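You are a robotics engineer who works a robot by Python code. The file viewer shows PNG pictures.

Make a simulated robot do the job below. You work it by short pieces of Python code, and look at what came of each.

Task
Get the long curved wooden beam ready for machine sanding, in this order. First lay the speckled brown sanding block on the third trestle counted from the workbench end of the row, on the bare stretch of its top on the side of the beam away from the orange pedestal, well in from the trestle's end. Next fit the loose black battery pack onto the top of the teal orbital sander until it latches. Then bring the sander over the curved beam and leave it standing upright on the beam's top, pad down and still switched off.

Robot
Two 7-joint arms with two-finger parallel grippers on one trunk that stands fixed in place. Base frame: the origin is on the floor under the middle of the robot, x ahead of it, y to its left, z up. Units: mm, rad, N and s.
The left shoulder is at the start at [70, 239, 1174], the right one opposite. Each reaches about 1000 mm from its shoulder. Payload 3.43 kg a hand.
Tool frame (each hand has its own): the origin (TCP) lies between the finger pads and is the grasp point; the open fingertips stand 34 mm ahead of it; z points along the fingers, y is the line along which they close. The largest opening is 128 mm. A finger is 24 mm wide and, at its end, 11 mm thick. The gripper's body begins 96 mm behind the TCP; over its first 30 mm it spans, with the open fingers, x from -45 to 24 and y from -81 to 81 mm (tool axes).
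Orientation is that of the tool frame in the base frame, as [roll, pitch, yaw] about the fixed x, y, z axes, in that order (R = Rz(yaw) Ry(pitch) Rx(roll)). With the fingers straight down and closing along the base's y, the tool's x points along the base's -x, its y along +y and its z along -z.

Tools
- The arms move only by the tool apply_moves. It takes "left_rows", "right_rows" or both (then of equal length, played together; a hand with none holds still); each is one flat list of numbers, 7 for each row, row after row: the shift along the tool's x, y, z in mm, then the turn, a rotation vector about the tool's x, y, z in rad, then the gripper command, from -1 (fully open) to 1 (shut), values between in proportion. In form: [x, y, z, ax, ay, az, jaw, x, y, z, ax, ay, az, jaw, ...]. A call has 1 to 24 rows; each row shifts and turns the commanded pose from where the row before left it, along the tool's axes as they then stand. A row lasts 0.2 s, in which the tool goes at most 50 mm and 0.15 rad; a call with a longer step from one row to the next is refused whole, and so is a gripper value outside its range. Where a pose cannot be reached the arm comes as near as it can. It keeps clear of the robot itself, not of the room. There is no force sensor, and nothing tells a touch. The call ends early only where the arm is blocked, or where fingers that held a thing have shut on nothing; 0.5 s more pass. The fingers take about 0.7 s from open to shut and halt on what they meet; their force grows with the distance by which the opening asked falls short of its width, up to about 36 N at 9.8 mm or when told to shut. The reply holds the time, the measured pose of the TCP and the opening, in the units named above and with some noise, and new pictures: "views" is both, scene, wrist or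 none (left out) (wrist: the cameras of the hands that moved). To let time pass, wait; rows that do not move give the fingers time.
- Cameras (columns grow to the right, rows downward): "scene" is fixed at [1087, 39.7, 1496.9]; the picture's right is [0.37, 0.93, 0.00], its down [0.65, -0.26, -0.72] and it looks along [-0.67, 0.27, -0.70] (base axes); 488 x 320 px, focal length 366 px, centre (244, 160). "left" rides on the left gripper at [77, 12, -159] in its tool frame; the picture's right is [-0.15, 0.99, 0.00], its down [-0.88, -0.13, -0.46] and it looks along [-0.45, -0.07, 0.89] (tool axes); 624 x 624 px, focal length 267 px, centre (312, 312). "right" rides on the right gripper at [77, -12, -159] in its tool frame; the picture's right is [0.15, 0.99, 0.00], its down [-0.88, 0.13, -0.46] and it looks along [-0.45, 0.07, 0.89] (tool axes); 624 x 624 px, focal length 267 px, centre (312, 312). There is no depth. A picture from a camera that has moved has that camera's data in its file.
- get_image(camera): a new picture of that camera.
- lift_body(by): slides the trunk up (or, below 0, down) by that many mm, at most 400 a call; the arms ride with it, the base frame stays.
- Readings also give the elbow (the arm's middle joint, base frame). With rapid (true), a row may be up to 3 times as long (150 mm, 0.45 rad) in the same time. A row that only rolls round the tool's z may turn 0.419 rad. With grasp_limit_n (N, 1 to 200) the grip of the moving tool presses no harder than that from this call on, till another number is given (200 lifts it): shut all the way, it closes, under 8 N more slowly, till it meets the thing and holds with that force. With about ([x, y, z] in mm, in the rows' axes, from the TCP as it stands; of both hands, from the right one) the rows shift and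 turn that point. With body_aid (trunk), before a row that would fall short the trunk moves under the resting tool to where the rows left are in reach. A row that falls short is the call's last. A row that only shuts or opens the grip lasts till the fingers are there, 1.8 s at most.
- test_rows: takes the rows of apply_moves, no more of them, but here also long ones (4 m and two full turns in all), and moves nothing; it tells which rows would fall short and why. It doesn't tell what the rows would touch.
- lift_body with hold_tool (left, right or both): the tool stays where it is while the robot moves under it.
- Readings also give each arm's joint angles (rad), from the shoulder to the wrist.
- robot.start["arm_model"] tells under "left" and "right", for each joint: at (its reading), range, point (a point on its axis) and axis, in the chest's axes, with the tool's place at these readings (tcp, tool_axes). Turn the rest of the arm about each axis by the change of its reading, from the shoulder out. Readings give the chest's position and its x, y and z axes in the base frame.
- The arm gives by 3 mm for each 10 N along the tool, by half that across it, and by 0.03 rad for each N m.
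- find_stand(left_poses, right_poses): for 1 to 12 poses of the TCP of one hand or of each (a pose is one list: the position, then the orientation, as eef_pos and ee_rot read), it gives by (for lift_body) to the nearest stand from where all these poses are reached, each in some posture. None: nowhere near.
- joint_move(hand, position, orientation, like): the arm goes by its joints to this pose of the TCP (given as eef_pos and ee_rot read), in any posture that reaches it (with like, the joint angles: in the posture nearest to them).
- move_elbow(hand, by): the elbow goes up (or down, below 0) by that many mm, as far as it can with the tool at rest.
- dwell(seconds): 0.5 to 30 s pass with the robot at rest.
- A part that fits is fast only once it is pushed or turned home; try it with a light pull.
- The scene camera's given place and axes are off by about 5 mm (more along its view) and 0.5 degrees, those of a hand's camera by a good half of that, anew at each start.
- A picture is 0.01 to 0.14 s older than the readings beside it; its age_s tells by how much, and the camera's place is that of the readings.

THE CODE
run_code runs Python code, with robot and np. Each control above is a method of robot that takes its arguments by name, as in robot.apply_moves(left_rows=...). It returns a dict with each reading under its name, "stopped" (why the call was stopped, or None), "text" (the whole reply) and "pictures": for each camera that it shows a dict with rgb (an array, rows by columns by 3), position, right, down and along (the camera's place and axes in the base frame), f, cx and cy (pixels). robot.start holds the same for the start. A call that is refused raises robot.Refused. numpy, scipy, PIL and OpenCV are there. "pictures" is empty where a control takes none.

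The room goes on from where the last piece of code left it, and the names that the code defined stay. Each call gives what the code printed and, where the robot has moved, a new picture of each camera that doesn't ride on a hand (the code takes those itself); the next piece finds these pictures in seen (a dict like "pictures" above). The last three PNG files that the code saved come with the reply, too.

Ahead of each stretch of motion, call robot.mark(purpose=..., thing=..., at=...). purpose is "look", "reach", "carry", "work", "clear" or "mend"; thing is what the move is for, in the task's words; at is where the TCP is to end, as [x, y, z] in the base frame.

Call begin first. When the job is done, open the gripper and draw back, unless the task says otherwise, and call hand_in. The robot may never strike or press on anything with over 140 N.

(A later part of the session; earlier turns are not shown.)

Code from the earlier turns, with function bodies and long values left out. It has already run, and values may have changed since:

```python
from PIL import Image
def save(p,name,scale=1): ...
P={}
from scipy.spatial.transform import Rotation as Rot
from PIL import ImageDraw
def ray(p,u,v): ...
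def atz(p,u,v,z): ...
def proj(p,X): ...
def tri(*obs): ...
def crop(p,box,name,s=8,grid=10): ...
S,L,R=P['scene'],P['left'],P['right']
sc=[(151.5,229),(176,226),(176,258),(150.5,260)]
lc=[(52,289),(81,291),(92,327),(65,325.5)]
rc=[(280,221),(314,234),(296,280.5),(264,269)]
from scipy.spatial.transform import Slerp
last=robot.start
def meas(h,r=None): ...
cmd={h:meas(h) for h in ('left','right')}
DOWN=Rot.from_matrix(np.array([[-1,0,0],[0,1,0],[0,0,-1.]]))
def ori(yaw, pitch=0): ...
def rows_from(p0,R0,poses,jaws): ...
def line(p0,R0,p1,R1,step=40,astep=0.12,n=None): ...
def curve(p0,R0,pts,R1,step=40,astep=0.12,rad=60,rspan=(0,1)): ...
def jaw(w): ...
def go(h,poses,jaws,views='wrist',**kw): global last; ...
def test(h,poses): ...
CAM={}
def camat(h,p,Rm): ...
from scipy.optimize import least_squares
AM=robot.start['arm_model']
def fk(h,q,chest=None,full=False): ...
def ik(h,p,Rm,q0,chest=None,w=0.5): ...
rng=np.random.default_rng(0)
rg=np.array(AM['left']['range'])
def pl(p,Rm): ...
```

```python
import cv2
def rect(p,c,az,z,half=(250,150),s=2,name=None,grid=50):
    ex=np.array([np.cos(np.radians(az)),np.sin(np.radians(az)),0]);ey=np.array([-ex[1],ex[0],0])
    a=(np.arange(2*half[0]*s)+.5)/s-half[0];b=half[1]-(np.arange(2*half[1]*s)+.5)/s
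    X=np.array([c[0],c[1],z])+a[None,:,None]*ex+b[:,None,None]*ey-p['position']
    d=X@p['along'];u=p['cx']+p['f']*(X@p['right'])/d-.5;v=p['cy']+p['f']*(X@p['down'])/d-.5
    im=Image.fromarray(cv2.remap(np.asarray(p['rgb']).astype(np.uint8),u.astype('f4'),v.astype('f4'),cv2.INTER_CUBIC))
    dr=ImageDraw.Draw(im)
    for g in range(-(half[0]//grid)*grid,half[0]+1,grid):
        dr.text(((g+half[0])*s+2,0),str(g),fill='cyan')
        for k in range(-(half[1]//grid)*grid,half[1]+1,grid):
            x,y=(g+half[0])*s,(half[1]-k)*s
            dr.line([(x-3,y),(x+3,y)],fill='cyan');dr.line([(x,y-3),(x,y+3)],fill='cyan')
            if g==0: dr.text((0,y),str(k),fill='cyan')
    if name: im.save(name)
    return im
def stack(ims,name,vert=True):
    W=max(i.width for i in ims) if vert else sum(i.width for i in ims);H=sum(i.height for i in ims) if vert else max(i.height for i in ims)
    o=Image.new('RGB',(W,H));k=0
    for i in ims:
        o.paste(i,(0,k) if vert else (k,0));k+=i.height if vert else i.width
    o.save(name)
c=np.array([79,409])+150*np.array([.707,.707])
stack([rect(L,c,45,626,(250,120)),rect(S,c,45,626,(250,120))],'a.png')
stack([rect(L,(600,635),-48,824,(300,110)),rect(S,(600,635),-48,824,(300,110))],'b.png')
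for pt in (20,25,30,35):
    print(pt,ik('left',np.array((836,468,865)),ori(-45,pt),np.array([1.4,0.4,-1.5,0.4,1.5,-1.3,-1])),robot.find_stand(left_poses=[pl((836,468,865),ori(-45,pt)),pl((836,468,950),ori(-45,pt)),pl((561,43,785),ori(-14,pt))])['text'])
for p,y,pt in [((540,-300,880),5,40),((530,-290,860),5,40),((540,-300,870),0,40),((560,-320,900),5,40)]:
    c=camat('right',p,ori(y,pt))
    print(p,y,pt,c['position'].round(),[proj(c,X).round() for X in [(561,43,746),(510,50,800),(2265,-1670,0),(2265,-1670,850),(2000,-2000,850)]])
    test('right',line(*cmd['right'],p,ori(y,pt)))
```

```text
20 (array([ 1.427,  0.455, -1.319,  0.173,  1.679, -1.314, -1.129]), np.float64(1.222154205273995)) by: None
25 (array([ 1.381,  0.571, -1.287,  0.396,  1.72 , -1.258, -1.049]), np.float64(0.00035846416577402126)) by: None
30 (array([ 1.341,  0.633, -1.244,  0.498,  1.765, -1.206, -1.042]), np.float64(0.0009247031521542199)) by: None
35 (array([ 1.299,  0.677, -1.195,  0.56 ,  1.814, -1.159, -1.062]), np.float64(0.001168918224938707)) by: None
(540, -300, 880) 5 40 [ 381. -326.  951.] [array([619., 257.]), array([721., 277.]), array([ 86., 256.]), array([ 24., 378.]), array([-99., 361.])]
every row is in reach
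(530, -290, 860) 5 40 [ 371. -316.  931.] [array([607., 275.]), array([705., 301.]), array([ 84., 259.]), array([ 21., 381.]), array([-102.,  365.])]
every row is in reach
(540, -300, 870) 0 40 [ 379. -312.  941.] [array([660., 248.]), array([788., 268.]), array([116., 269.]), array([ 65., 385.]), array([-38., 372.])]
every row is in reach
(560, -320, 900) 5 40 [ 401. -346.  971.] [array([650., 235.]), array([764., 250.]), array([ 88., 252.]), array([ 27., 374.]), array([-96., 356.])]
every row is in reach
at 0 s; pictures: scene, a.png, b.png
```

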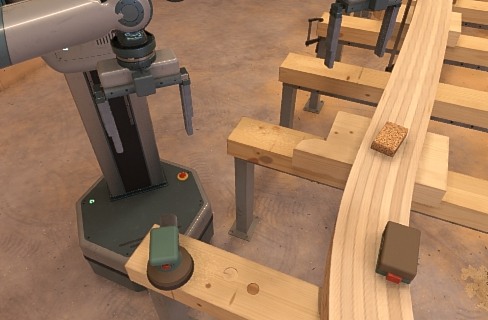

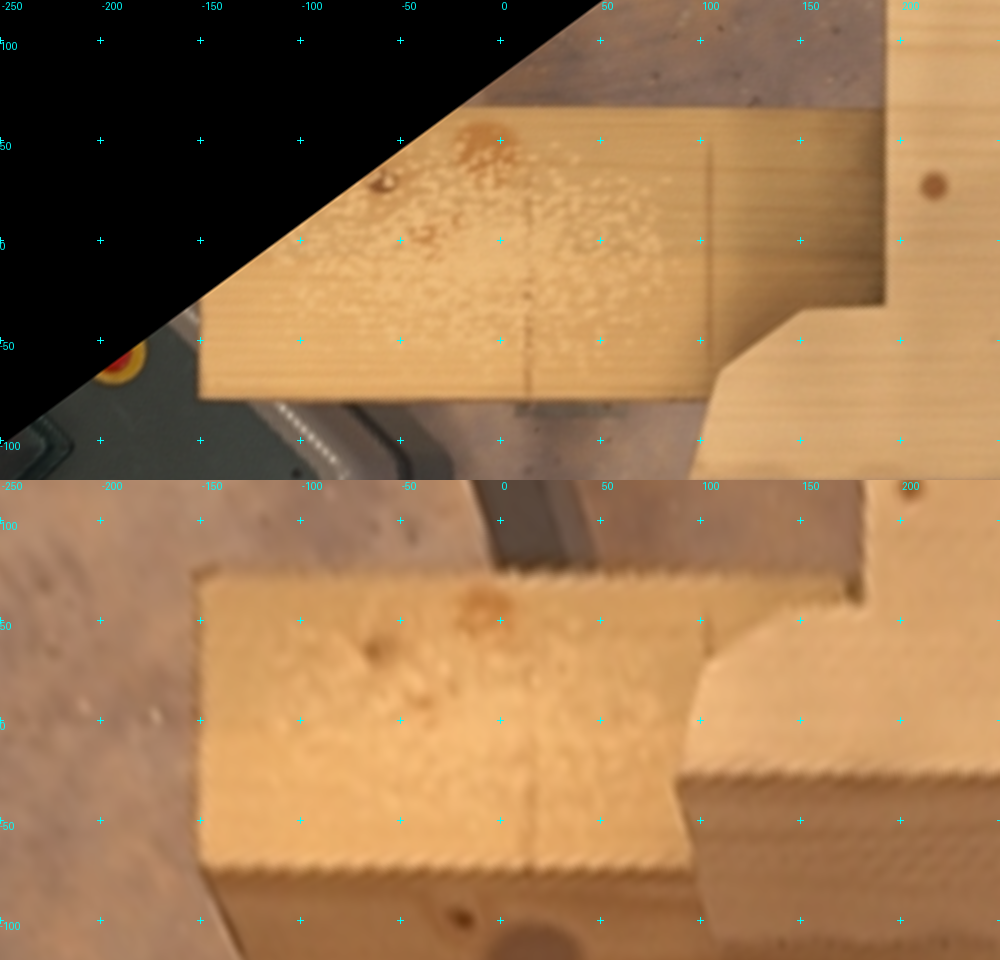

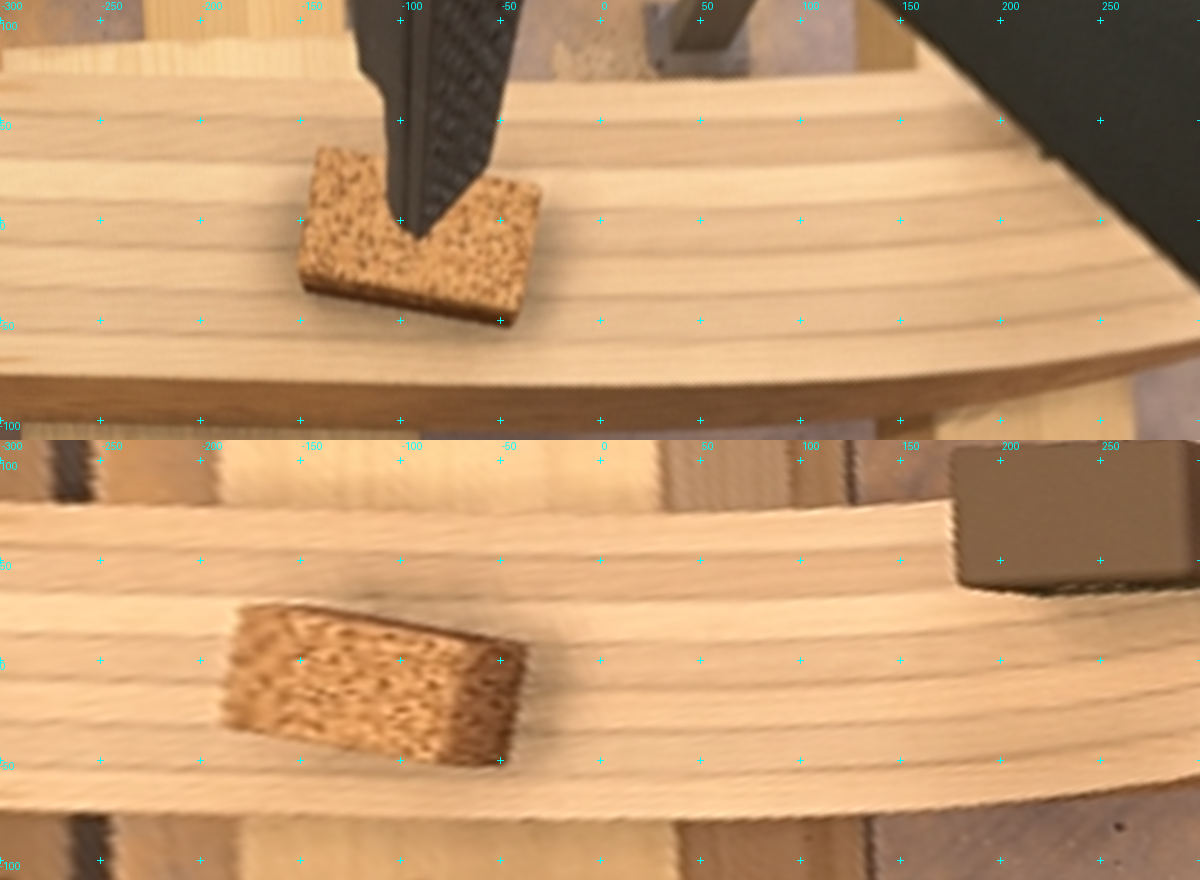

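```python
for p,y,pt in [((561,43,785),-14,30),((561,43,785),-14,0),((836,468,865),-45,30),((836,468,865),-45,40),((836,468,865),-45,50),((836,468,865),-45,60),((816,468,865),-45,30),((796,468,865),-45,30),((650,575,985),-45,30)]:
    print(p,y,pt,robot.find_stand(left_poses=[pl(p,ori(y,pt))])['text'])
    test('left',[(p,ori(y,pt))])
```

```text
(561, 43, 785) -14 30 by: 0.0
left hand would fall short: row 1 (row 1: joint 1, 2 at its end (1 is at the shoulder); short by 161.0 mm and 0.157 rad; another posture of the arm reaches the last pose; with body_aid the robot looks for a place from which the rows are in reach)
(561, 43, 785) -14 0 by: 100.0
left hand would fall short: row 1 (row 1: joint 1, 2 at its end (1 is at the shoulder); short by 185.0 mm and 0.07 rad; the last pose is in reach with the trunk moved by 50.0 mm; with body_aid the robot looks for a place from which the rows are in reach)
(836, 468, 865) -45 30 by: None
left hand would fall short: row 1 (row 1: joint 1, 5 at its end (1 is at the shoulder); short by 87.0 mm and 0.175 rad; another posture of the arm reaches the last pose; with body_aid the robot looks for a place from which the rows are in reach)
(836, 468, 865) -45 40 by: None
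left hand would fall short: row 1 (row 1: joint 1, 5 at its end (1 is at the shoulder); short by 92.0 mm and 0.209 rad; another posture of the arm reaches the last pose; with body_aid the robot looks for a place from which the rows are in reach)
(836, 468, 865) -45 50 by: None
left hand would fall short: row 1 (row 1: joint 1, 5 at its end (1 is at the shoulder); short by 103.0 mm and 0.262 rad; another posture of the arm reaches the last pose; with body_aid the robot looks for a place from which the rows are in reach)
(836, 468, 865) -45 60 by: -200.0
left hand would fall short: row 1 (row 1: joint 1, 5 at its end (1 is at the shoulder); short by 118.0 mm and 0.332 rad; another posture of the arm reaches the last pose; with body_aid the robot looks for a place from which the rows are in reach)
(816, 468, 865) -45 30 by: None
left hand would fall short: row 1 (row 1: joint 1, 5 at its end (1 is at the shoulder); short by 70.0 mm and 0.157 rad; another posture of the arm reaches the last pose; with body_aid the robot looks for a place from which the rows are in reach)
(796, 468, 865) -45 30 by: -100.0
left hand would fall short: row 1 (row 1: joint 1, 5 at its end (1 is at the shoulder); short by 54.0 mm and 0.122 rad; another posture of the arm reaches the last pose; with body_aid the robot looks for a place from which the rows are in reach)
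(650, 575, 985) -45 30 by: 0.0
every row is in reach
at 0 s; pictures: scene
```

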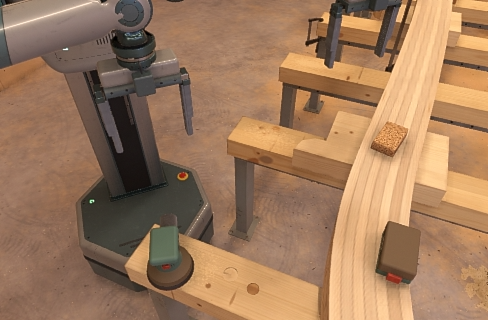

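```python
for p,y,pt in [((480,-280,790),0,42),((460,-280,780),-3,42),((440,-280,770),-5,42),((420,-280,750),-8,45)]:
    c=camat('right',p,ori(y,pt))
    print(p,y,pt,c['position'].round(),[proj(c,X).round() for X in [(561,43,746),(510,50,800),(2265,-1670,0),(2265,-1670,850),(2000,-2000,850)]])
    test('right',line(*cmd['right'],p,ori(y,pt)))
place=np.array([79,409])+145*np.array([.707,.707])-4*np.array([-.707,.707]);print(place)
base=[((527,693,960),ori(-58)),((527,693,862),ori(-58)),((527,693,920),ori(-58)),((*place,880),ori(-45)),((*place,665),ori(-45)),((*place,800),ori(-45))]
test('left',base+[((450,500,960),ori(-45,15)),((780,520,960),ori(-45,35)),((836,468,865),ori(-45,35))])
test('left',base+[((400,350,850),ori(-45,15)),((600,420,960),ori(-45,35)),((780,520,960),ori(-45,35)),((836,468,865),ori(-45,35))])
```

```text
(480, -280, 790) 0 42 [ 317. -292.  856.] [array([603., 336.]), array([698., 383.]), array([115., 273.]), array([ 68., 389.]), array([-32., 378.])]
right hand would fall short: row 12 (row 12: joint 4, 5 at its end (1 is at the shoulder); short by 34.0 mm and 0.052 rad; another posture of the arm reaches the last pose; with body_aid the robot looks for a place from which the rows are in reach)
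(460, -280, 780) -3 42 [ 296. -284.  846.] [array([606., 347.]), array([701., 396.]), array([134., 281.]), array([ 92., 393.]), array([  2., 384.])]
right hand would fall short: row 10, 11 (row 10: joint 4 at its end (1 is at the shoulder); short by 25.0 mm and 0.052 rad; another posture of the arm reaches the last pose; with body_aid the robot looks for a place from which the rows are in reach)
(440, -280, 770) -5 42 [ 276. -278.  836.] [array([604., 358.]), array([694., 410.]), array([146., 287.]), array([107., 396.]), array([ 24., 388.])]
right hand would fall short: row 9, 10, 11, 12 (row 9: joint 4 at its end (1 is at the shoulder); short by 29.0 mm and 0.052 rad; another posture of the arm reaches the last pose; with body_aid the robot looks for a place from which the rows are in reach)
(420, -280, 750) -8 45 [ 253. -269.  807.] [array([612., 372.]), array([699., 432.]), array([164., 282.]), array([133., 386.]), array([ 59., 379.])]
right hand would fall short: row 8, 9, 10, 11, 12 (row 8: joint 4 at its end (1 is at the shoulder); short by 18.0 mm and 0.035 rad; another posture of the arm reaches the last pose; with body_aid the robot looks for a place from which the rows are in reach)
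[184.343 508.687]
left hand would fall short: row 4, 5, 8, 9 (row 4: joint 4 at its end (1 is at the shoulder); short by 18.0 mm and 0.017 rad; another posture of the arm reaches the last pose; with body_aid the robot looks for a place from which the rows are in reach)
left hand would fall short: row 4, 5 (row 4: joint 4 at its end (1 is at the shoulder); short by 18.0 mm and 0.017 rad; another posture of the arm reaches the last pose; with body_aid the robot looks for a place from which the rows are in reach)
at 0 s; pictures: scene
```

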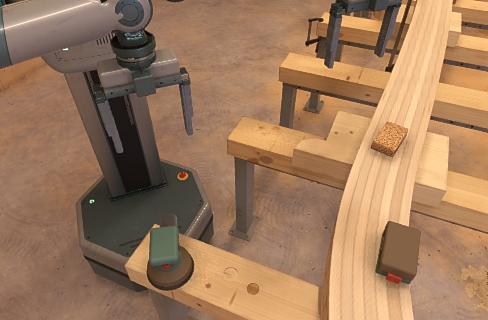

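```python
for p,y,pt in [((500,-280,790),0,38),((490,-280,760),0,38),((470,-280,740),-3,38),((520,-280,800),0,40)]:
    c=camat('right',p,ori(y,pt))
    print(p,y,pt,c['position'].round(),[proj(c,X).round() for X in [(561,43,746),(510,50,800),(2265,-1670,0),(2265,-1670,850),(2000,-2000,850)]])
    test('right',curve(*cmd['right'],[(540,-200,860),p],ori(y,pt),rad=120,rspan=(0.2,1)))
for pt in (0,10,20):
    base=[((527,693,960),ori(-58,pt)),((527,693,862),ori(-58,pt)),((527,693,910),ori(-58,pt)),((340,590,910),ori(-50,pt)),((215,530,790),ori(-45,pt)),((*place,720),ori(-45,pt)),((*place,665),ori(-45,pt)),((*place,720),ori(-45,pt))]
    test('left',base+[((400,350,850),ori(-45,15)),((600,420,960),ori(-45,35)),((780,520,960),ori(-45,35)),((836,468,865),ori(-45,35))])
```

```text
(500, -280, 790) 0 38 [ 342. -292.  867.] [array([623., 336.]), array([738., 382.]), array([111., 290.]), array([ 56., 409.]), array([-50., 398.])]
every row is in reach
(490, -280, 760) 0 38 [ 332. -292.  837.] [array([623., 367.]), array([740., 425.]), array([111., 294.]), array([ 54., 414.]), array([-51., 404.])]
right hand would fall short: row 12 (row 12: joint 5 at its end (1 is at the shoulder); short by 13.0 mm and 0.017 rad; another posture of the arm reaches the last pose; with body_aid the robot looks for a place from which the rows are in reach)
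(470, -280, 740) -3 38 [ 311. -284.  817.] [array([632., 389.]), array([753., 455.]), array([129., 303.]), array([ 79., 420.]), array([-16., 412.])]
right hand would fall short: row 13 (row 13: joint 5 at its end (1 is at the shoulder); short by 25.0 mm and 0.052 rad; another posture of the arm reaches the last pose; with body_aid the robot looks for a place from which the rows are in reach)
(520, -280, 800) 0 40 [ 359. -292.  871.] [array([645., 318.]), array([774., 363.]), array([112., 278.]), array([ 59., 397.]), array([-46., 385.])]
every row is in reach
every row is in reach
every row is in reach
every row is in reach
at 0 s; pictures: scene
```

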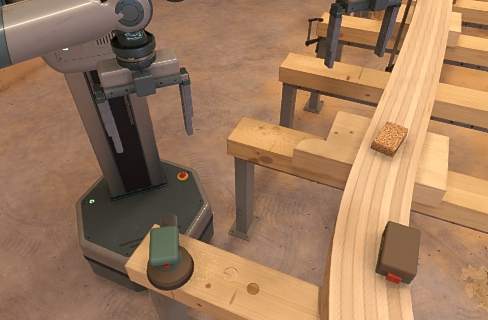

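```python
tgt=(560,-270,930)
ps=line(*cmd['right'],tgt,ori(-6,36),step=45)
t=robot.test_rows(right_rows=rows_from(*cmd['right'],ps,-1))['text'];print(t)
if 'every row' in t:
    robot.mark(purpose='look',thing='workbench end of the row of trestles',at=list(tgt))
    r=go('right',ps,-1)
    R1=r['pictures']['right'];save(R1,'a.png',1.6)
```

```text
every row is in reach
t 2.5 stopped None pos [ 560.3 -269.6  930.6] err [0.3 0.4 0.6] rot err [ 0.002  0.002 -0.003] w 128.2 elbow [328.4, -582.0, 1156.5] q [1.522, 0.997, -1.691, 2.386, -2.34, 1.454, -1.569]
at 2 s; pictures: scene, a.png
```

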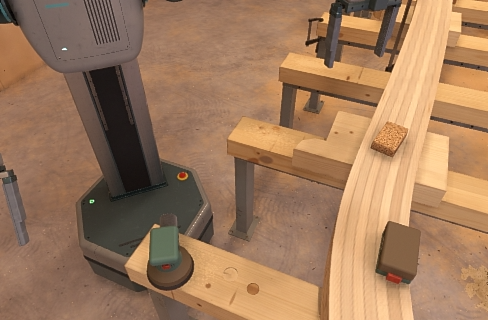

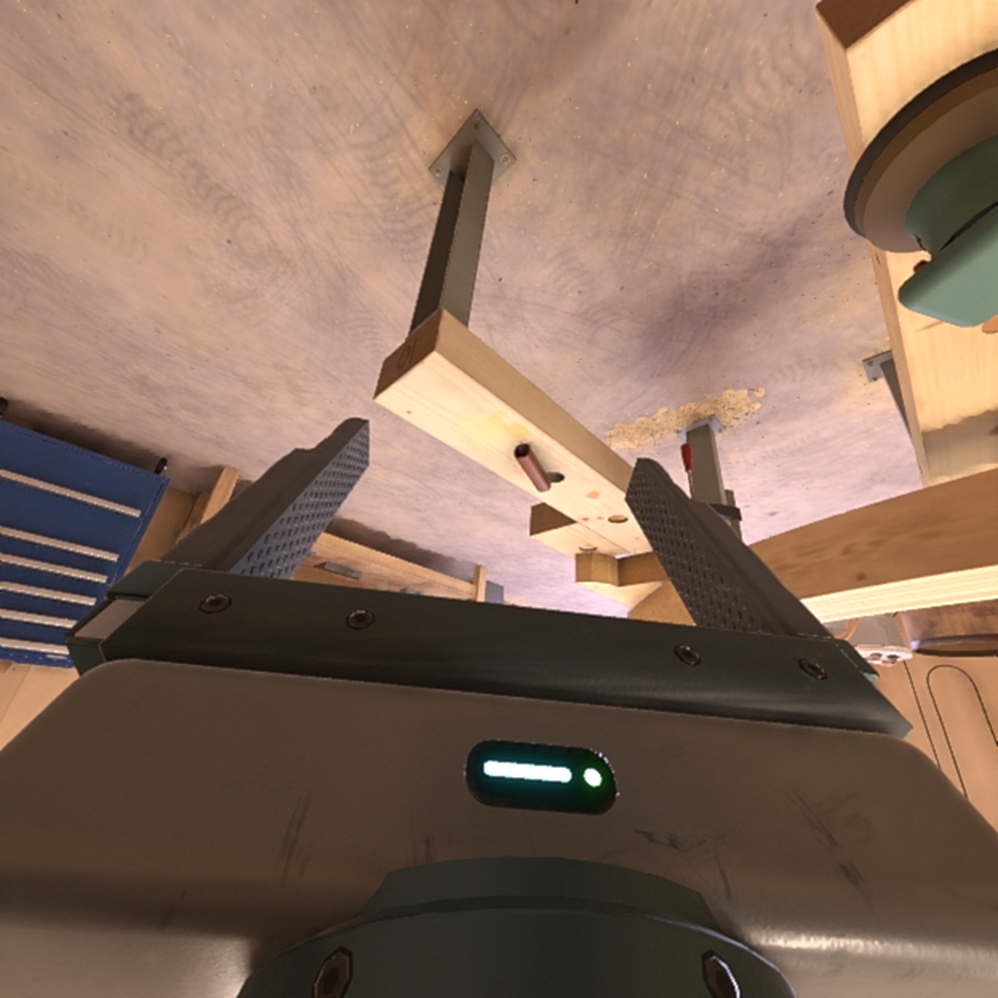

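```python
robot.mark(purpose='reach',thing='speckled brown sanding block',at=[527,693,862])
r=go('left',curve(*cmd['left'],[(527,693,975),(527,693,920)],ori(-57.5),step=40,astep=0.14),jaw(100))
L1=r['pictures']['left'];save(L1,'a.png',1.6)
stack([rect(L1,(527,693),-57.5,849,(100,60),4,grid=20),rect(L,(527,693),-57.5,849,(100,60),4,grid=20)],'b.png')
```

```text
t 4.8 stopped None pos [525.2 692.7 922. ] err [-1.8 -0.3  2. ] rot err [ 0.003 -0.003 -0.   ] w 100.0 elbow [206.8, 634.9, 1265.5] q [-0.787, 1.925, 0.387, 1.356, 1.923, -1.213, -1.077]
at 5 s; pictures: scene, a.png, b.png
```

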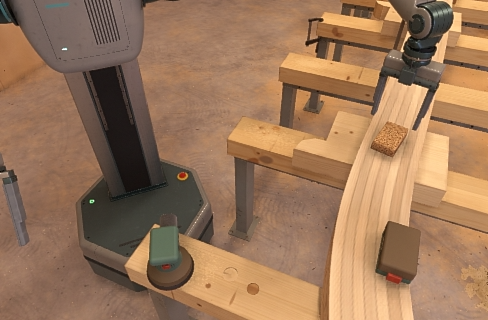

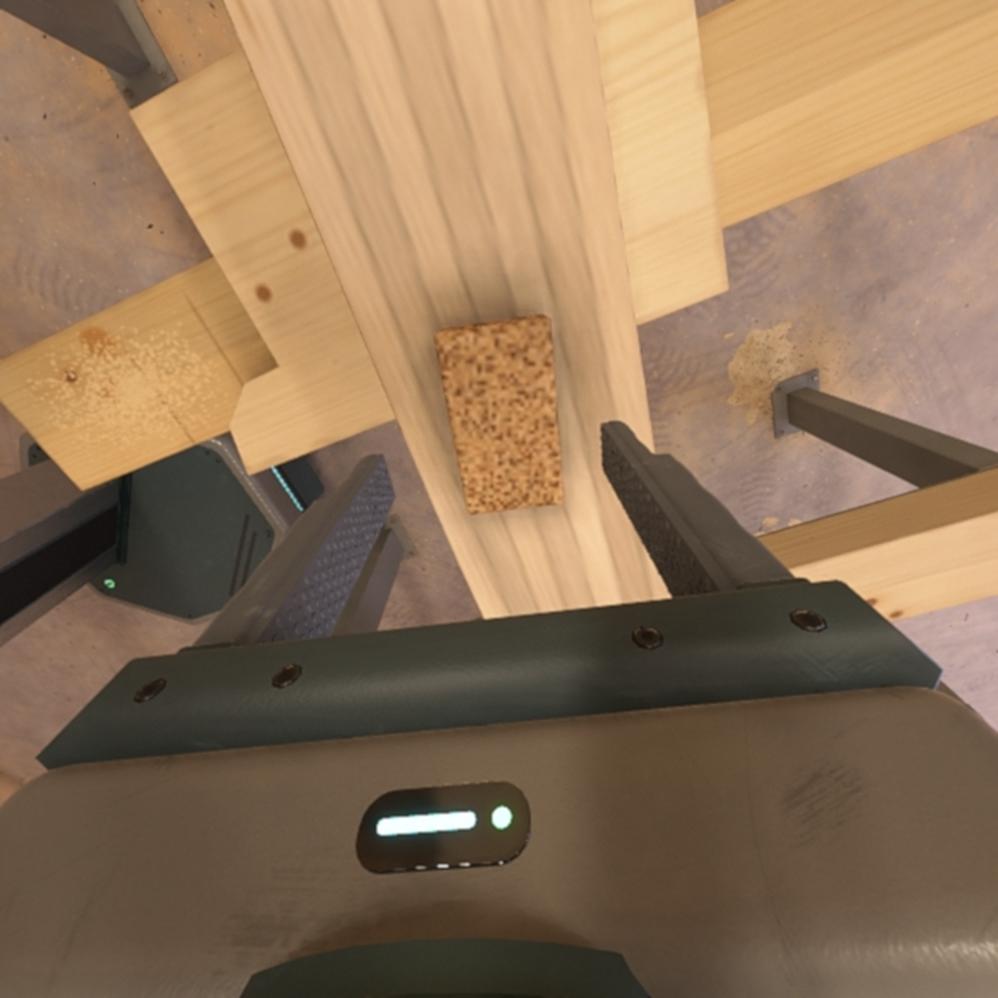

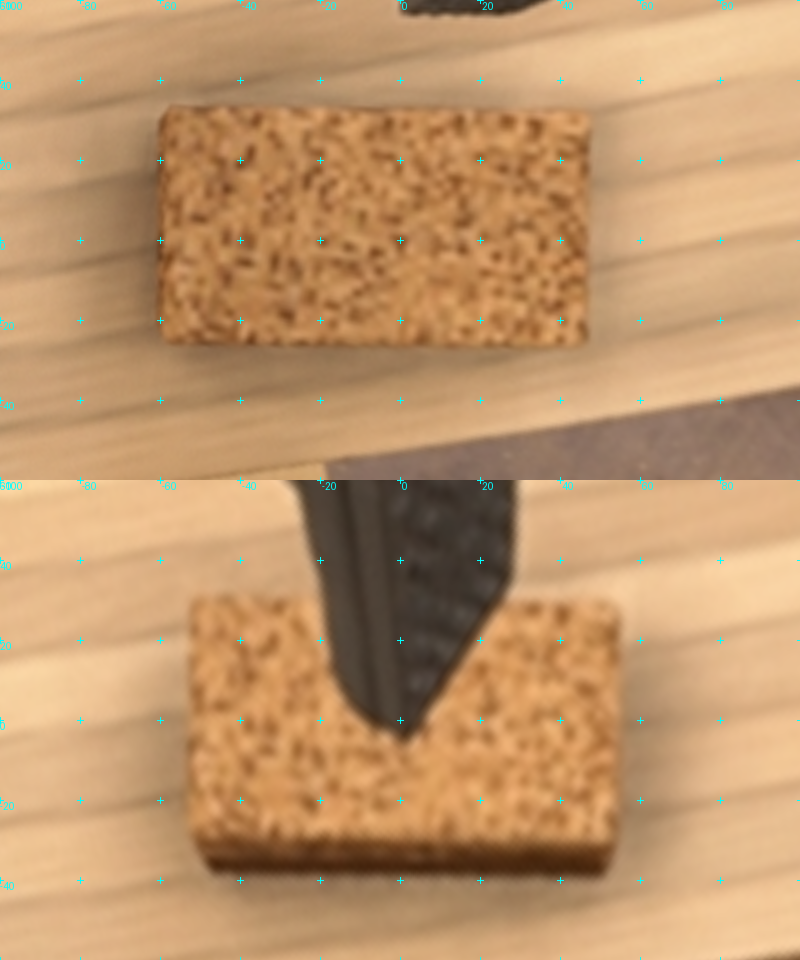

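```python
def snap(c,n=1):
    ps=[robot.get_image(camera=c) for _ in range(n)]
    p=dict(ps[-1]['pictures'][c])
    for k in ('rgb','position','right','down','along'): p[k]=np.mean([np.asarray(q['pictures'][c][k],float) for q in ps],0)
    return p
print(robot.get_image(camera='left')['text'])
L1b=snap('left',4);print(L1['position'],L1b['position'],L1['along'],L1b['along'],L1['age_s'])
S1=snap('scene',6)
stack([rect(L1b,(527,693),-57.5,849,(100,60),4,grid=20),rect(L,(527,693),-57.5,849,(100,60),4,grid=20)],'b.png')
print(tri((L,580/1.6,203/1.6),(L1b,263.5/1.6,293/1.6)),tri((L,626/1.6,214/1.6),(L1b,297.5/1.6,239/1.6)))
print(tri((L,380/1.6,11/1.6),(L1b,71/1.6,376/1.6)),tri((L,257/1.6,52/1.6),(L1b,81/1.6,490/1.6)))
stack([rect(p,(527,693),-49,824,(150,100),3,grid=20) for p in (L1b,L)],'c.png')
crop(L1b,(255,180,375,340),'a.png',6)
```

```text
taken
[ 493.4  764.2 1079.5] [ 493.4  764.2 1079.5] [ 0.189 -0.414 -0.89 ] [ 0.189 -0.414 -0.89 ] 0.088
(array([324.6, 676.8, 693.5]), [array([ 0.6, -1.1]), array([1. , 1.3])]) (array([342. , 725.7, 694.1]), [array([ 0.7, -1.1]), array([1. , 1.6])])
(array([114.7, 492. , 610. ]), [array([ 0.5, -1.7]), array([1.3, 1.1])]) (array([127.3, 350.9, 613.2]), [array([ 0.2, -1.4]), array([0.9, 0.7])])
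at 5 s; pictures: b.png, c.png, a.png
```

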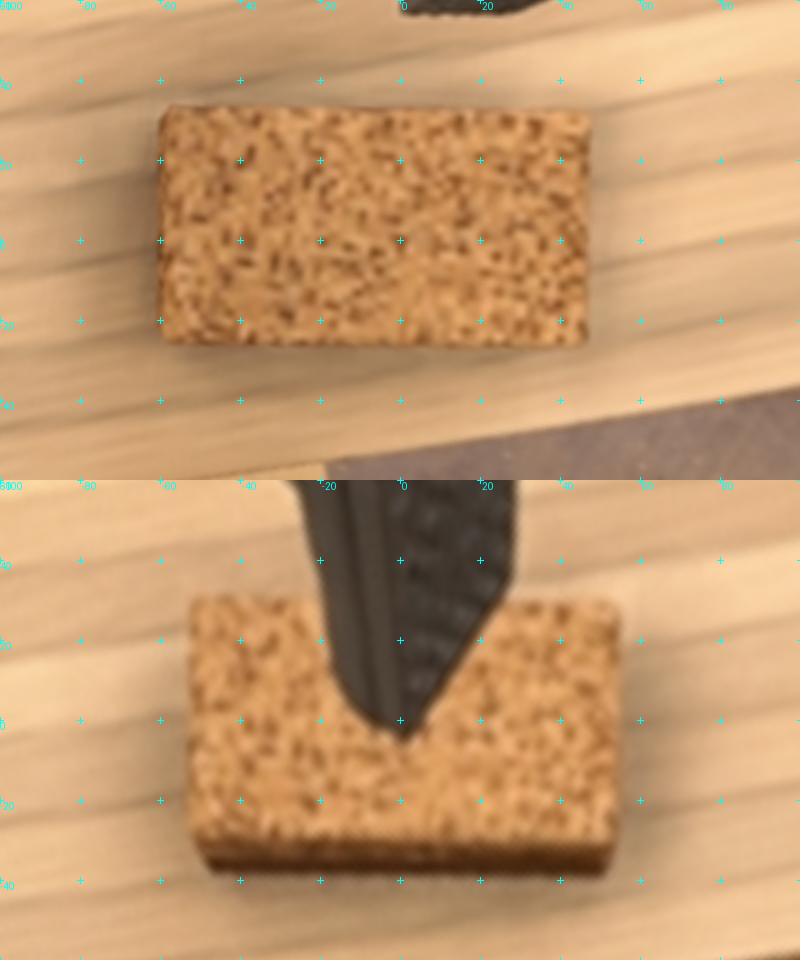

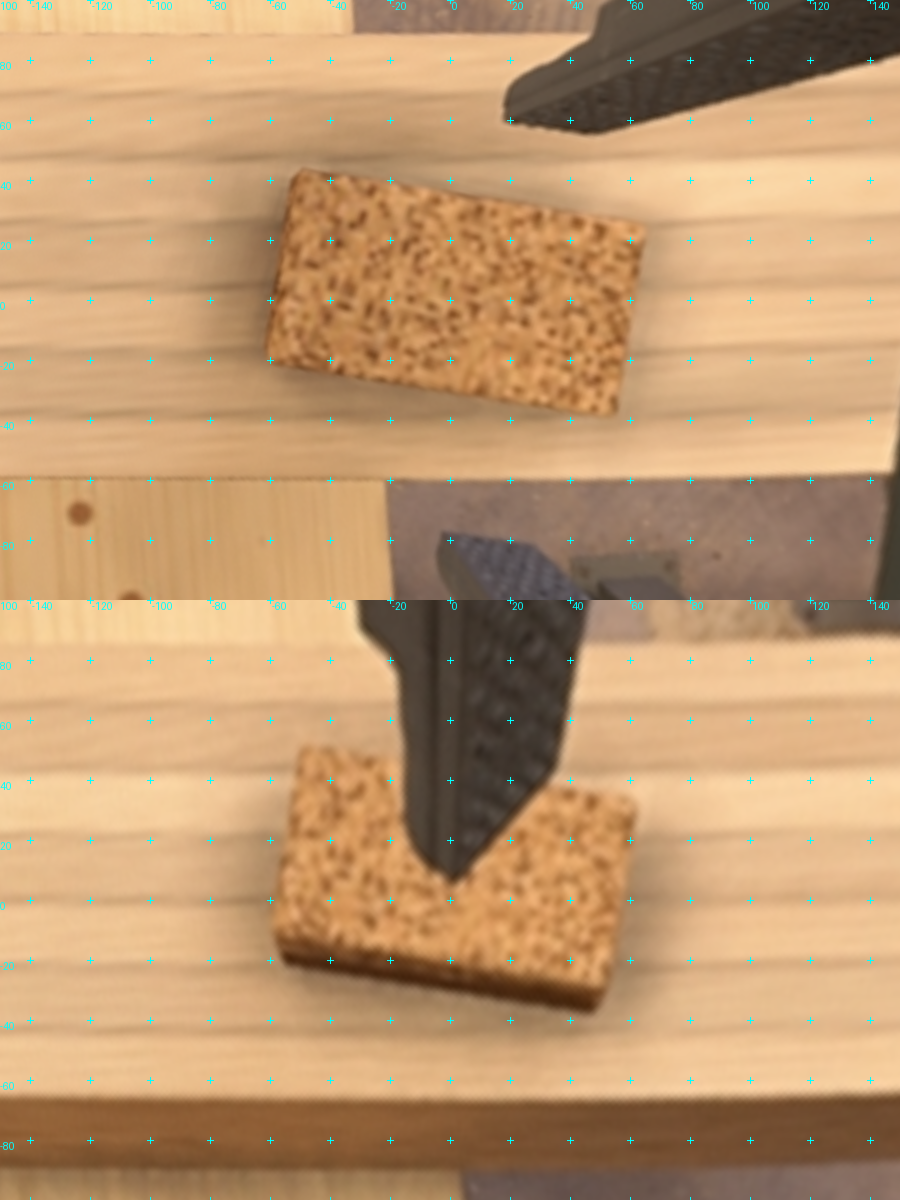

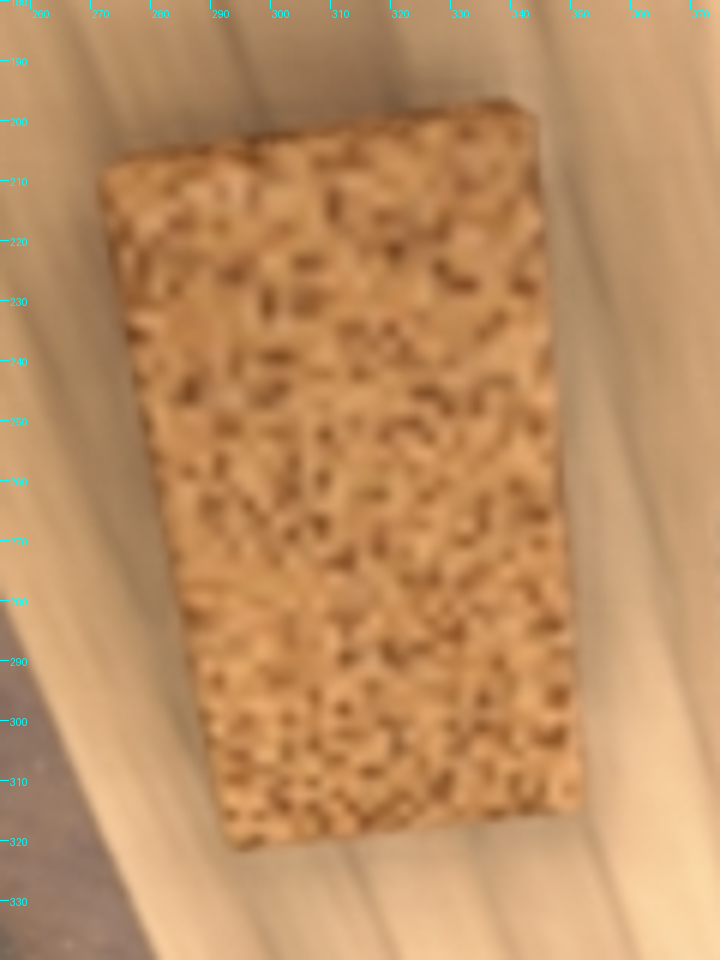

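```python
R1b=snap('right',4)
V={'S':('scene',S1),'L0':('left',L),'L1':('left',L1b),'R0':('right',R),'R1':('right',R1b)}
def adj(p,x):
    A=np.array([p['right'],p['down'],p['along']],float).T
    U,_,Vt=np.linalg.svd(A);A=U@Vt
    A2=A@Rot.from_rotvec(x[3:6]).as_matrix();q=dict(p)
    q.update(position=p['position']+A@x[:3],right=A2[:,0],down=A2[:,1],along=A2[:,2]);return q
CAL={k:np.zeros(6) for k in('scene','left','right')}
def gray(p):
    if 'g' not in p: p['g']=np.asarray(p['rgb'],'f4').mean(2)
    return p['g']
def patch(p,c,res,n):
    a=np.arange(-n,n+1)*res
    X=np.array(c,float)+a[None,:,None]*np.array([1,0,0])+a[:,None,None]*np.array([0,1,0])-p['position']
    d=X@p['along']
    if d.min()<50: return None
    u=p['cx']+p['f']*(X@p['right'])/d-.5;v=p['cy']+p['f']*(X@p['down'])/d-.5
    g=gray(p)
    if u.min()<0 or v.min()<0 or u.max()>g.shape[1]-1 or v.max()>g.shape[0]-1: return None
    im=cv2.remap(g,u.astype('f4'),v.astype('f4'),cv2.INTER_CUBIC)
    return cv2.GaussianBlur(im,(0,0),1.0)-cv2.GaussianBlur(im,(0,0),5)
def match(pa,pb,c,res,n=14,m=8,th=0.75):
    A=patch(pa,c,res,n+m);Bp=patch(pb,c,res,n+m)
    if A is None or Bp is None: return None
    s=cv2.matchTemplate(Bp,A[m:-m,m:-m],cv2.TM_CCOEFF_NORMED);i,j=np.unravel_index(s.argmax(),s.shape)
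    if s.max()<th or min(i,j)<1 or max(i,j)>2*m-1: return None
    H=np.array([[s[i,j+1]+s[i,j-1]-2*s[i,j],(s[i+1,j+1]+s[i-1,j-1]-s[i+1,j-1]-s[i-1,j+1])/4],[0,s[i+1,j]+s[i-1,j]-2*s[i,j]]]);H[1,0]=H[0,1]
    if np.linalg.eigvalsh(H).max()>-0.035: return None
    d=-np.linalg.solve(H,[(s[i,j+1]-s[i,j-1])/2,(s[i+1,j]-s[i-1,j])/2])
    return np.array(c,float)+np.array([j-m+d[0],i-m+d[1],0])*res
e45=np.array([.7071,.7071]);n45=np.array([-.7071,.7071])
ZP={'floor':0,'tres':622,'shim':700,'block':845}
def gather(extra=[]):
    W={k:adj(p,CAL[c]) for k,(c,p) in V.items()}
    C=[('floor',(x,y),3.0) for x in range(-600,1700,70) for y in range(-1200,1900,70)]
    C+=[('tres',np.array([80,406])+a*e45+b*n45,1.5) for a in range(40,240,30) for b in(-40,0,40)]
    C+=[('tres',np.array([460,-17])+a*e45+b*n45,1.5) for a in range(190,420,30) for b in(-40,0,40)]
    C+=[('shim',(326,675),1.5),('shim',(343,724),1.5)]+extra
    T=[]
    for pln,c,res in C:
        c=(c[0],c[1],ZP[pln]);best={}
        for a in W:
            o={}
            for b in W:
                if a!=b:
                    x=match(W[a],W[b],c,res)
                    if x is not None:o[b]=proj(W[b],x)
            if o and len(o)+1>len(best): o[a]=proj(W[a],c);best=o
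        if best:T.append((pln,best))
    return T
MAN=[('block',{'S':s,'L0':l,'L1':k}) for s,l,k in zip([(386.5,121.3),(408.2,128.3),(394.5,152),(373,141.7)],[(417,226),(438.3,256),(379.5,298.3),(359.5,270.5)],[(270.7,208.5),(344.7,198.7),(352.3,315),(292.8,322.3)])]
def bundle(T,extra=None):
    keys=list(V);pls=[k for k in ZP if k!='floor'];cams=['scene','left','right']
    sig=np.r_[[5,5,8,.009,.009,.009],[3,3,4,.005,.005,.005]*2,[.3,.3,.3,.0012,.0012,.0012]*len(keys)]
    idx={k:[i for i,t in enumerate(T) if k in t[1]] for k in keys};uv={k:np.array([T[i][1][k] for i in idx[k]]).reshape(-1,2) for k in keys}
    def f(x,out=False):
        y=x[:len(sig)]*sig;z=dict(zip(pls,x[len(sig):]),floor=0);Z=np.array([z[t[0]] for t in T])
        cal={c:y[6*i:6*i+6] for i,c in enumerate(cams)}
        W={k:adj(V[k][1],cal[V[k][0]]+y[18+6*i:24+6*i]) for i,k in enumerate(keys)}
        X=np.zeros((len(T),3));w=np.zeros(len(T))
        for k in keys:
            p=W[k];d=p['along']+np.outer((uv[k][:,0]-p['cx'])/p['f'],p['right'])+np.outer((uv[k][:,1]-p['cy'])/p['f'],p['down'])
            t=(Z[idx[k]]-p['position'][2])/d[:,2];ww=(p['f']/t)**2
            X[idx[k]]+=(p['position']+d*t[:,None])*ww[:,None];w[idx[k]]+=ww
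        X/=w[:,None];rs=[]
        for k in keys:
            p=W[k];d=X[idx[k]]-p['position'];a=d@p['along']
            rs.append(np.c_[p['cx']+p['f']*(d@p['right'])/a,p['cy']+p['f']*(d@p['down'])/a]-uv[k])
        if out:return cal,z,W,{k:(len(r),np.median(np.abs(r)).round(2)) for k,r in zip(keys,rs)}
        r=np.concatenate(rs).ravel()/.3
        return np.r_[np.sign(r)*np.sqrt(np.log1p(r*r)),x[:len(sig)],(x[len(sig):]-[ZP[k] for k in pls])*.001,extra(cal,W) if extra else []]
    s=least_squares(f,np.r_[np.zeros(len(sig)),[ZP[k] for k in pls]])
    cov=np.linalg.inv(s.jac.T@s.jac);sd=np.sqrt(np.diag(cov));print('sd',sd[:18]*sig[:18],sd[len(sig):])
    return f(s.x,True)
T=gather()+MAN
from collections import Counter
print(Counter(t[0] for t in T))
cal,z,W,st=bundle(T);print(cal,z,st)
```

```text
Counter({'floor': 248, 'tres': 32, 'block': 4, 'shim': 2})
sd [1.607 1.503 1.73  0.001 0.002 0.002 0.697 0.731 1.526 0.001 0.001 0.002 0.945 0.852 1.493 0.001 0.001 0.001] [0.883 1.257 1.316]
{'scene': array([ 1.141,  5.92 , -2.986, -0.005, -0.002, -0.   ]), 'left': array([ 2.585,  0.45 ,  4.585,  0.001,  0.001, -0.001]), 'right': array([-1.428,  1.046, -2.364, -0.001, -0.002,  0.002])} {'tres': np.float64(615.1993243193997), 'shim': np.float64(695.3989273335648), 'block': np.float64(837.7891621598476), 'floor': 0} {'S': (66, np.float64(0.05)), 'L0': (123, np.float64(0.04)), 'L1': (47, np.float64(0.04)), 'R0': (230, np.float64(0.02)), 'R1': (142, np.float64(0.02))}
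at 5 s; pictures: none, as the robot has not moved
```

```python
CAL.update(cal);ZP.update(z)
T=gather([('block',(523+a*.537,700-a*.843),1.0) for a in(-35,-20,0,20,35)])+MAN
print(Counter(t[0] for t in T))
cal,z,W,st=bundle(T);print(cal,z,st);CAL.update(cal);ZP.update(z)
B=np.array([tri(*[(W[k],*uv) for k,uv in t[1].items()])[0] for t in MAN]);print(B,B.mean(0))
print('bottom',tri((W['S'],370.7,148),(W['L0'],356.8,266.3)))
stack([rect(W[k],(523,700),-49,812,(110,100),3,grid=20) for k in ('L1','L0','S')],'c.png',False)
# fingertip check
p,Rm=meas('left')
print([proj(W['L1'],p+Rm.apply([0,s*50,34]))*1.6 for s in(-1,1)])
```

```text
Counter({'floor': 239, 'tres': 28, 'block': 7, 'shim': 2})
sd [1.638 1.515 1.746 0.001 0.002 0.002 0.659 0.731 1.519 0.001 0.001 0.002 0.953 0.859 1.49  0.001 0.001 0.001] [0.897 1.263 1.26 ]
{'scene': array([ 1.859,  6.013, -3.287, -0.004, -0.002, -0.   ]), 'left': array([ 3.032,  0.358,  4.002,  0.001,  0.001, -0.002]), 'right': array([-0.933,  1.084, -2.731, -0.001, -0.002,  0.002])} {'tres': np.float64(615.4538501658811), 'shim': np.float64(695.3493554695999), 'block': np.float64(841.096012585259), 'floor': 0} {'S': (62, np.float64(0.03)), 'L0': (118, np.float64(0.04)), 'L1': (51, np.float64(0.05)), 'R0': (217, np.float64(0.02)), 'R1': (144, np.float64(0.02))}
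[[476.1 725.9 837.7]
 [527.3 758.7 840.8]
 [587.2 666.3 835.8]
 [534.  635.8 838.5]] [531.15  696.675 838.2  ]
bottom (array([533.6, 636.2, 814. ]), [array([-0.,  0.]), array([0., 0.])])
[array([388.699, 474.996]), array([597.583, 447.141])]
at 5 s; pictures: c.png
```

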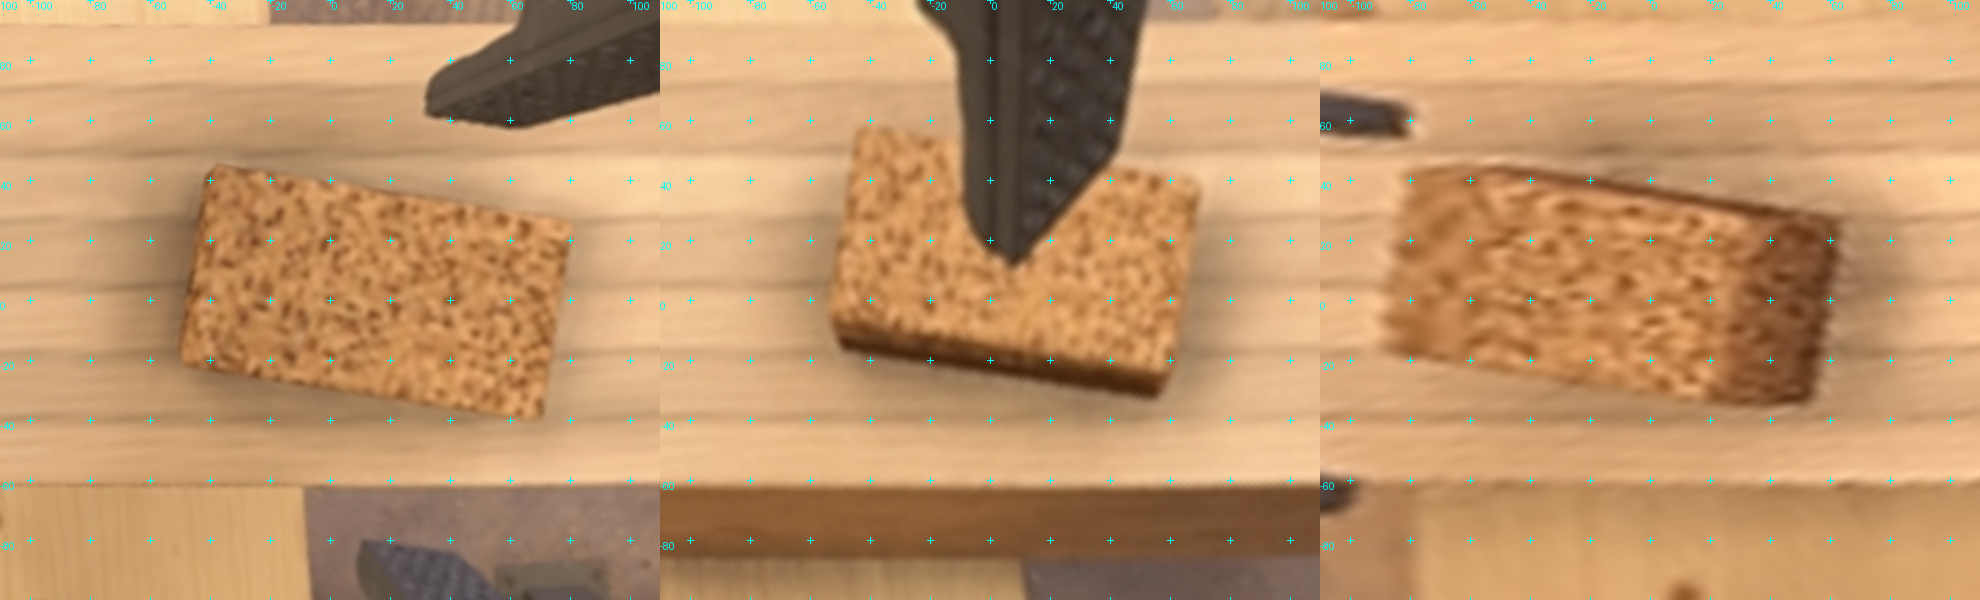

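```python
robot.mark(purpose='reach',thing='speckled brown sanding block',at=[531,697,852])
ps=line(*cmd['left'],(531.5,697,852),ori(-58),step=25)
r=go('left',ps+[ps[-1]],[jaw(100)]*len(ps)+[1],grasp_limit_n=25)
L2=snap('left',3);save(L2,'a.png',1.4)
stack([rect(W[k],place,45,615.5,(200,100)) for k in('L1','S')],'b.png')
```

```text
t 8.2 stopped None pos [532.9 696.  854.3] err [ 1.4 -1.   2.3] rot err [-0.003 -0.     0.006] w 61.1 elbow [230.0, 632.8, 1242.2] q [-0.997, 1.958, 0.426, 1.297, 1.981, -1.066, -1.126]
at 8 s; pictures: scene, a.png, b.png
```

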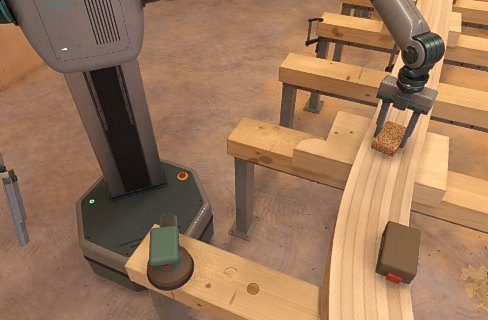

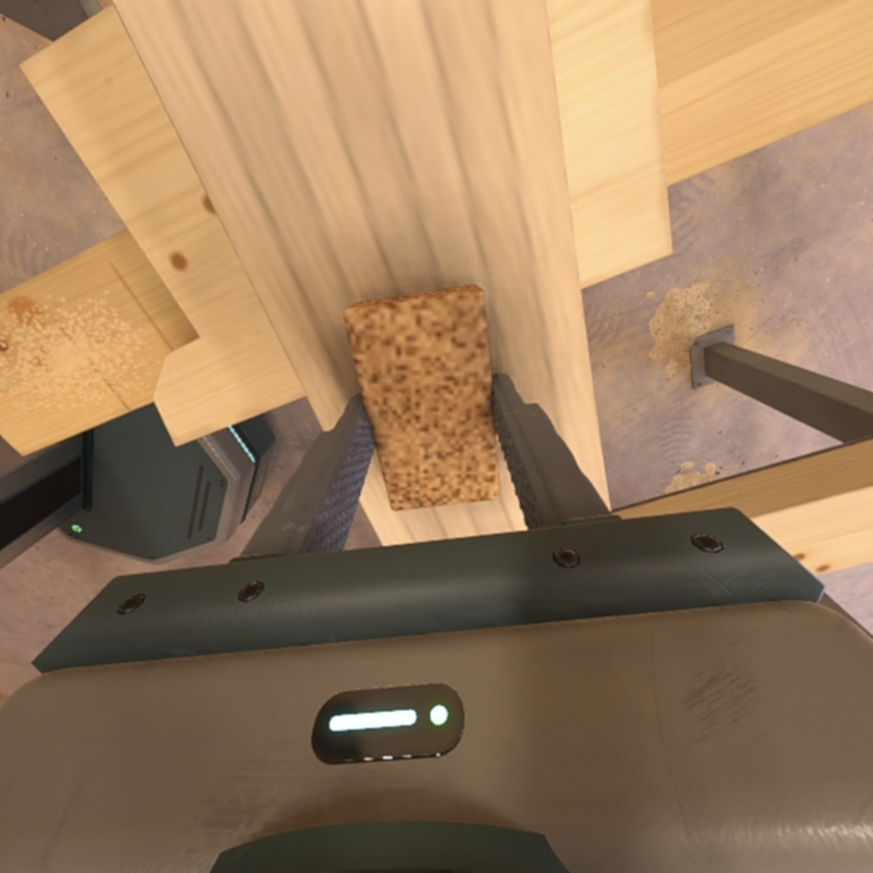

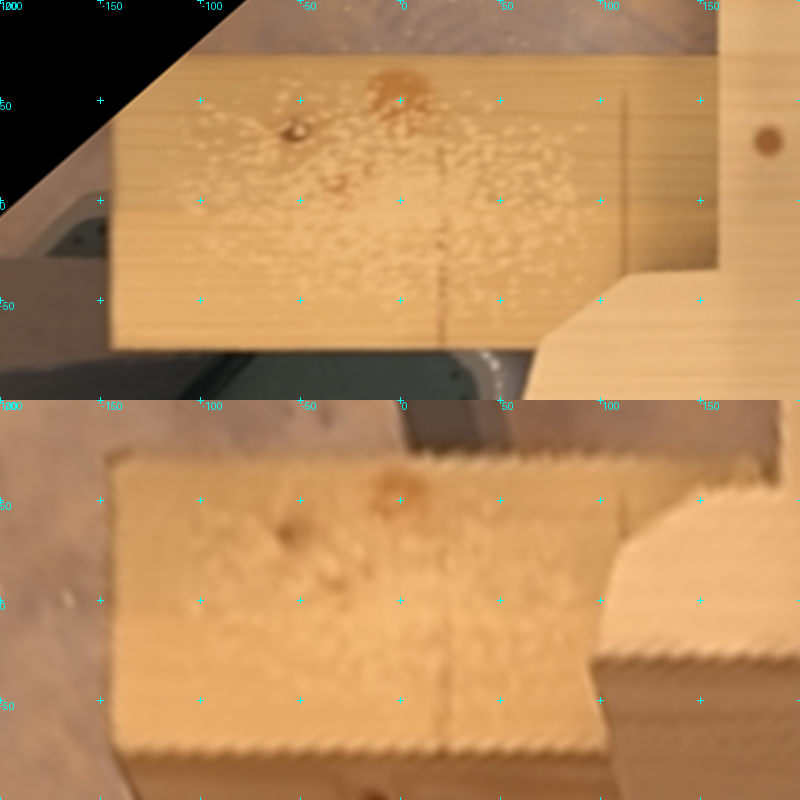

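```python
place=np.array([185.,508.])
ps=curve(*cmd['left'],[(531.5,697,905),(340,590,895),(215,530,790),(*place,730),(*place,675)],ori(-45),step=42,rad=50,rspan=(0.1,0.8))
t=robot.test_rows(left_rows=rows_from(*cmd['left'],ps,1))['text'];print(t,len(ps))
if 'every row' in t:
    robot.mark(purpose='carry',thing='speckled brown sanding block',at=[185,508,655])
    r=go('left',ps,1)
    L3=snap('left',3);save(L3,'a.png',1.4)
    stack([rect(p,place,45,615.5,(200,100)) for p in(adj(L3,CAL['left']),W['L1'])],'b.png')
```

```text
every row is in reach 14
t 11.7 stopped None pos [180.6 506.4 675.1] err [-4.4 -1.6  0.1] rot err [-0.004  0.001  0.003] w 61.1 elbow [-155.1, 524.8, 949.2] q [-0.871, 0.695, 0.508, 2.274, 0.826, -1.532, -0.653]
at 12 s; pictures: scene, a.png, b.png
```

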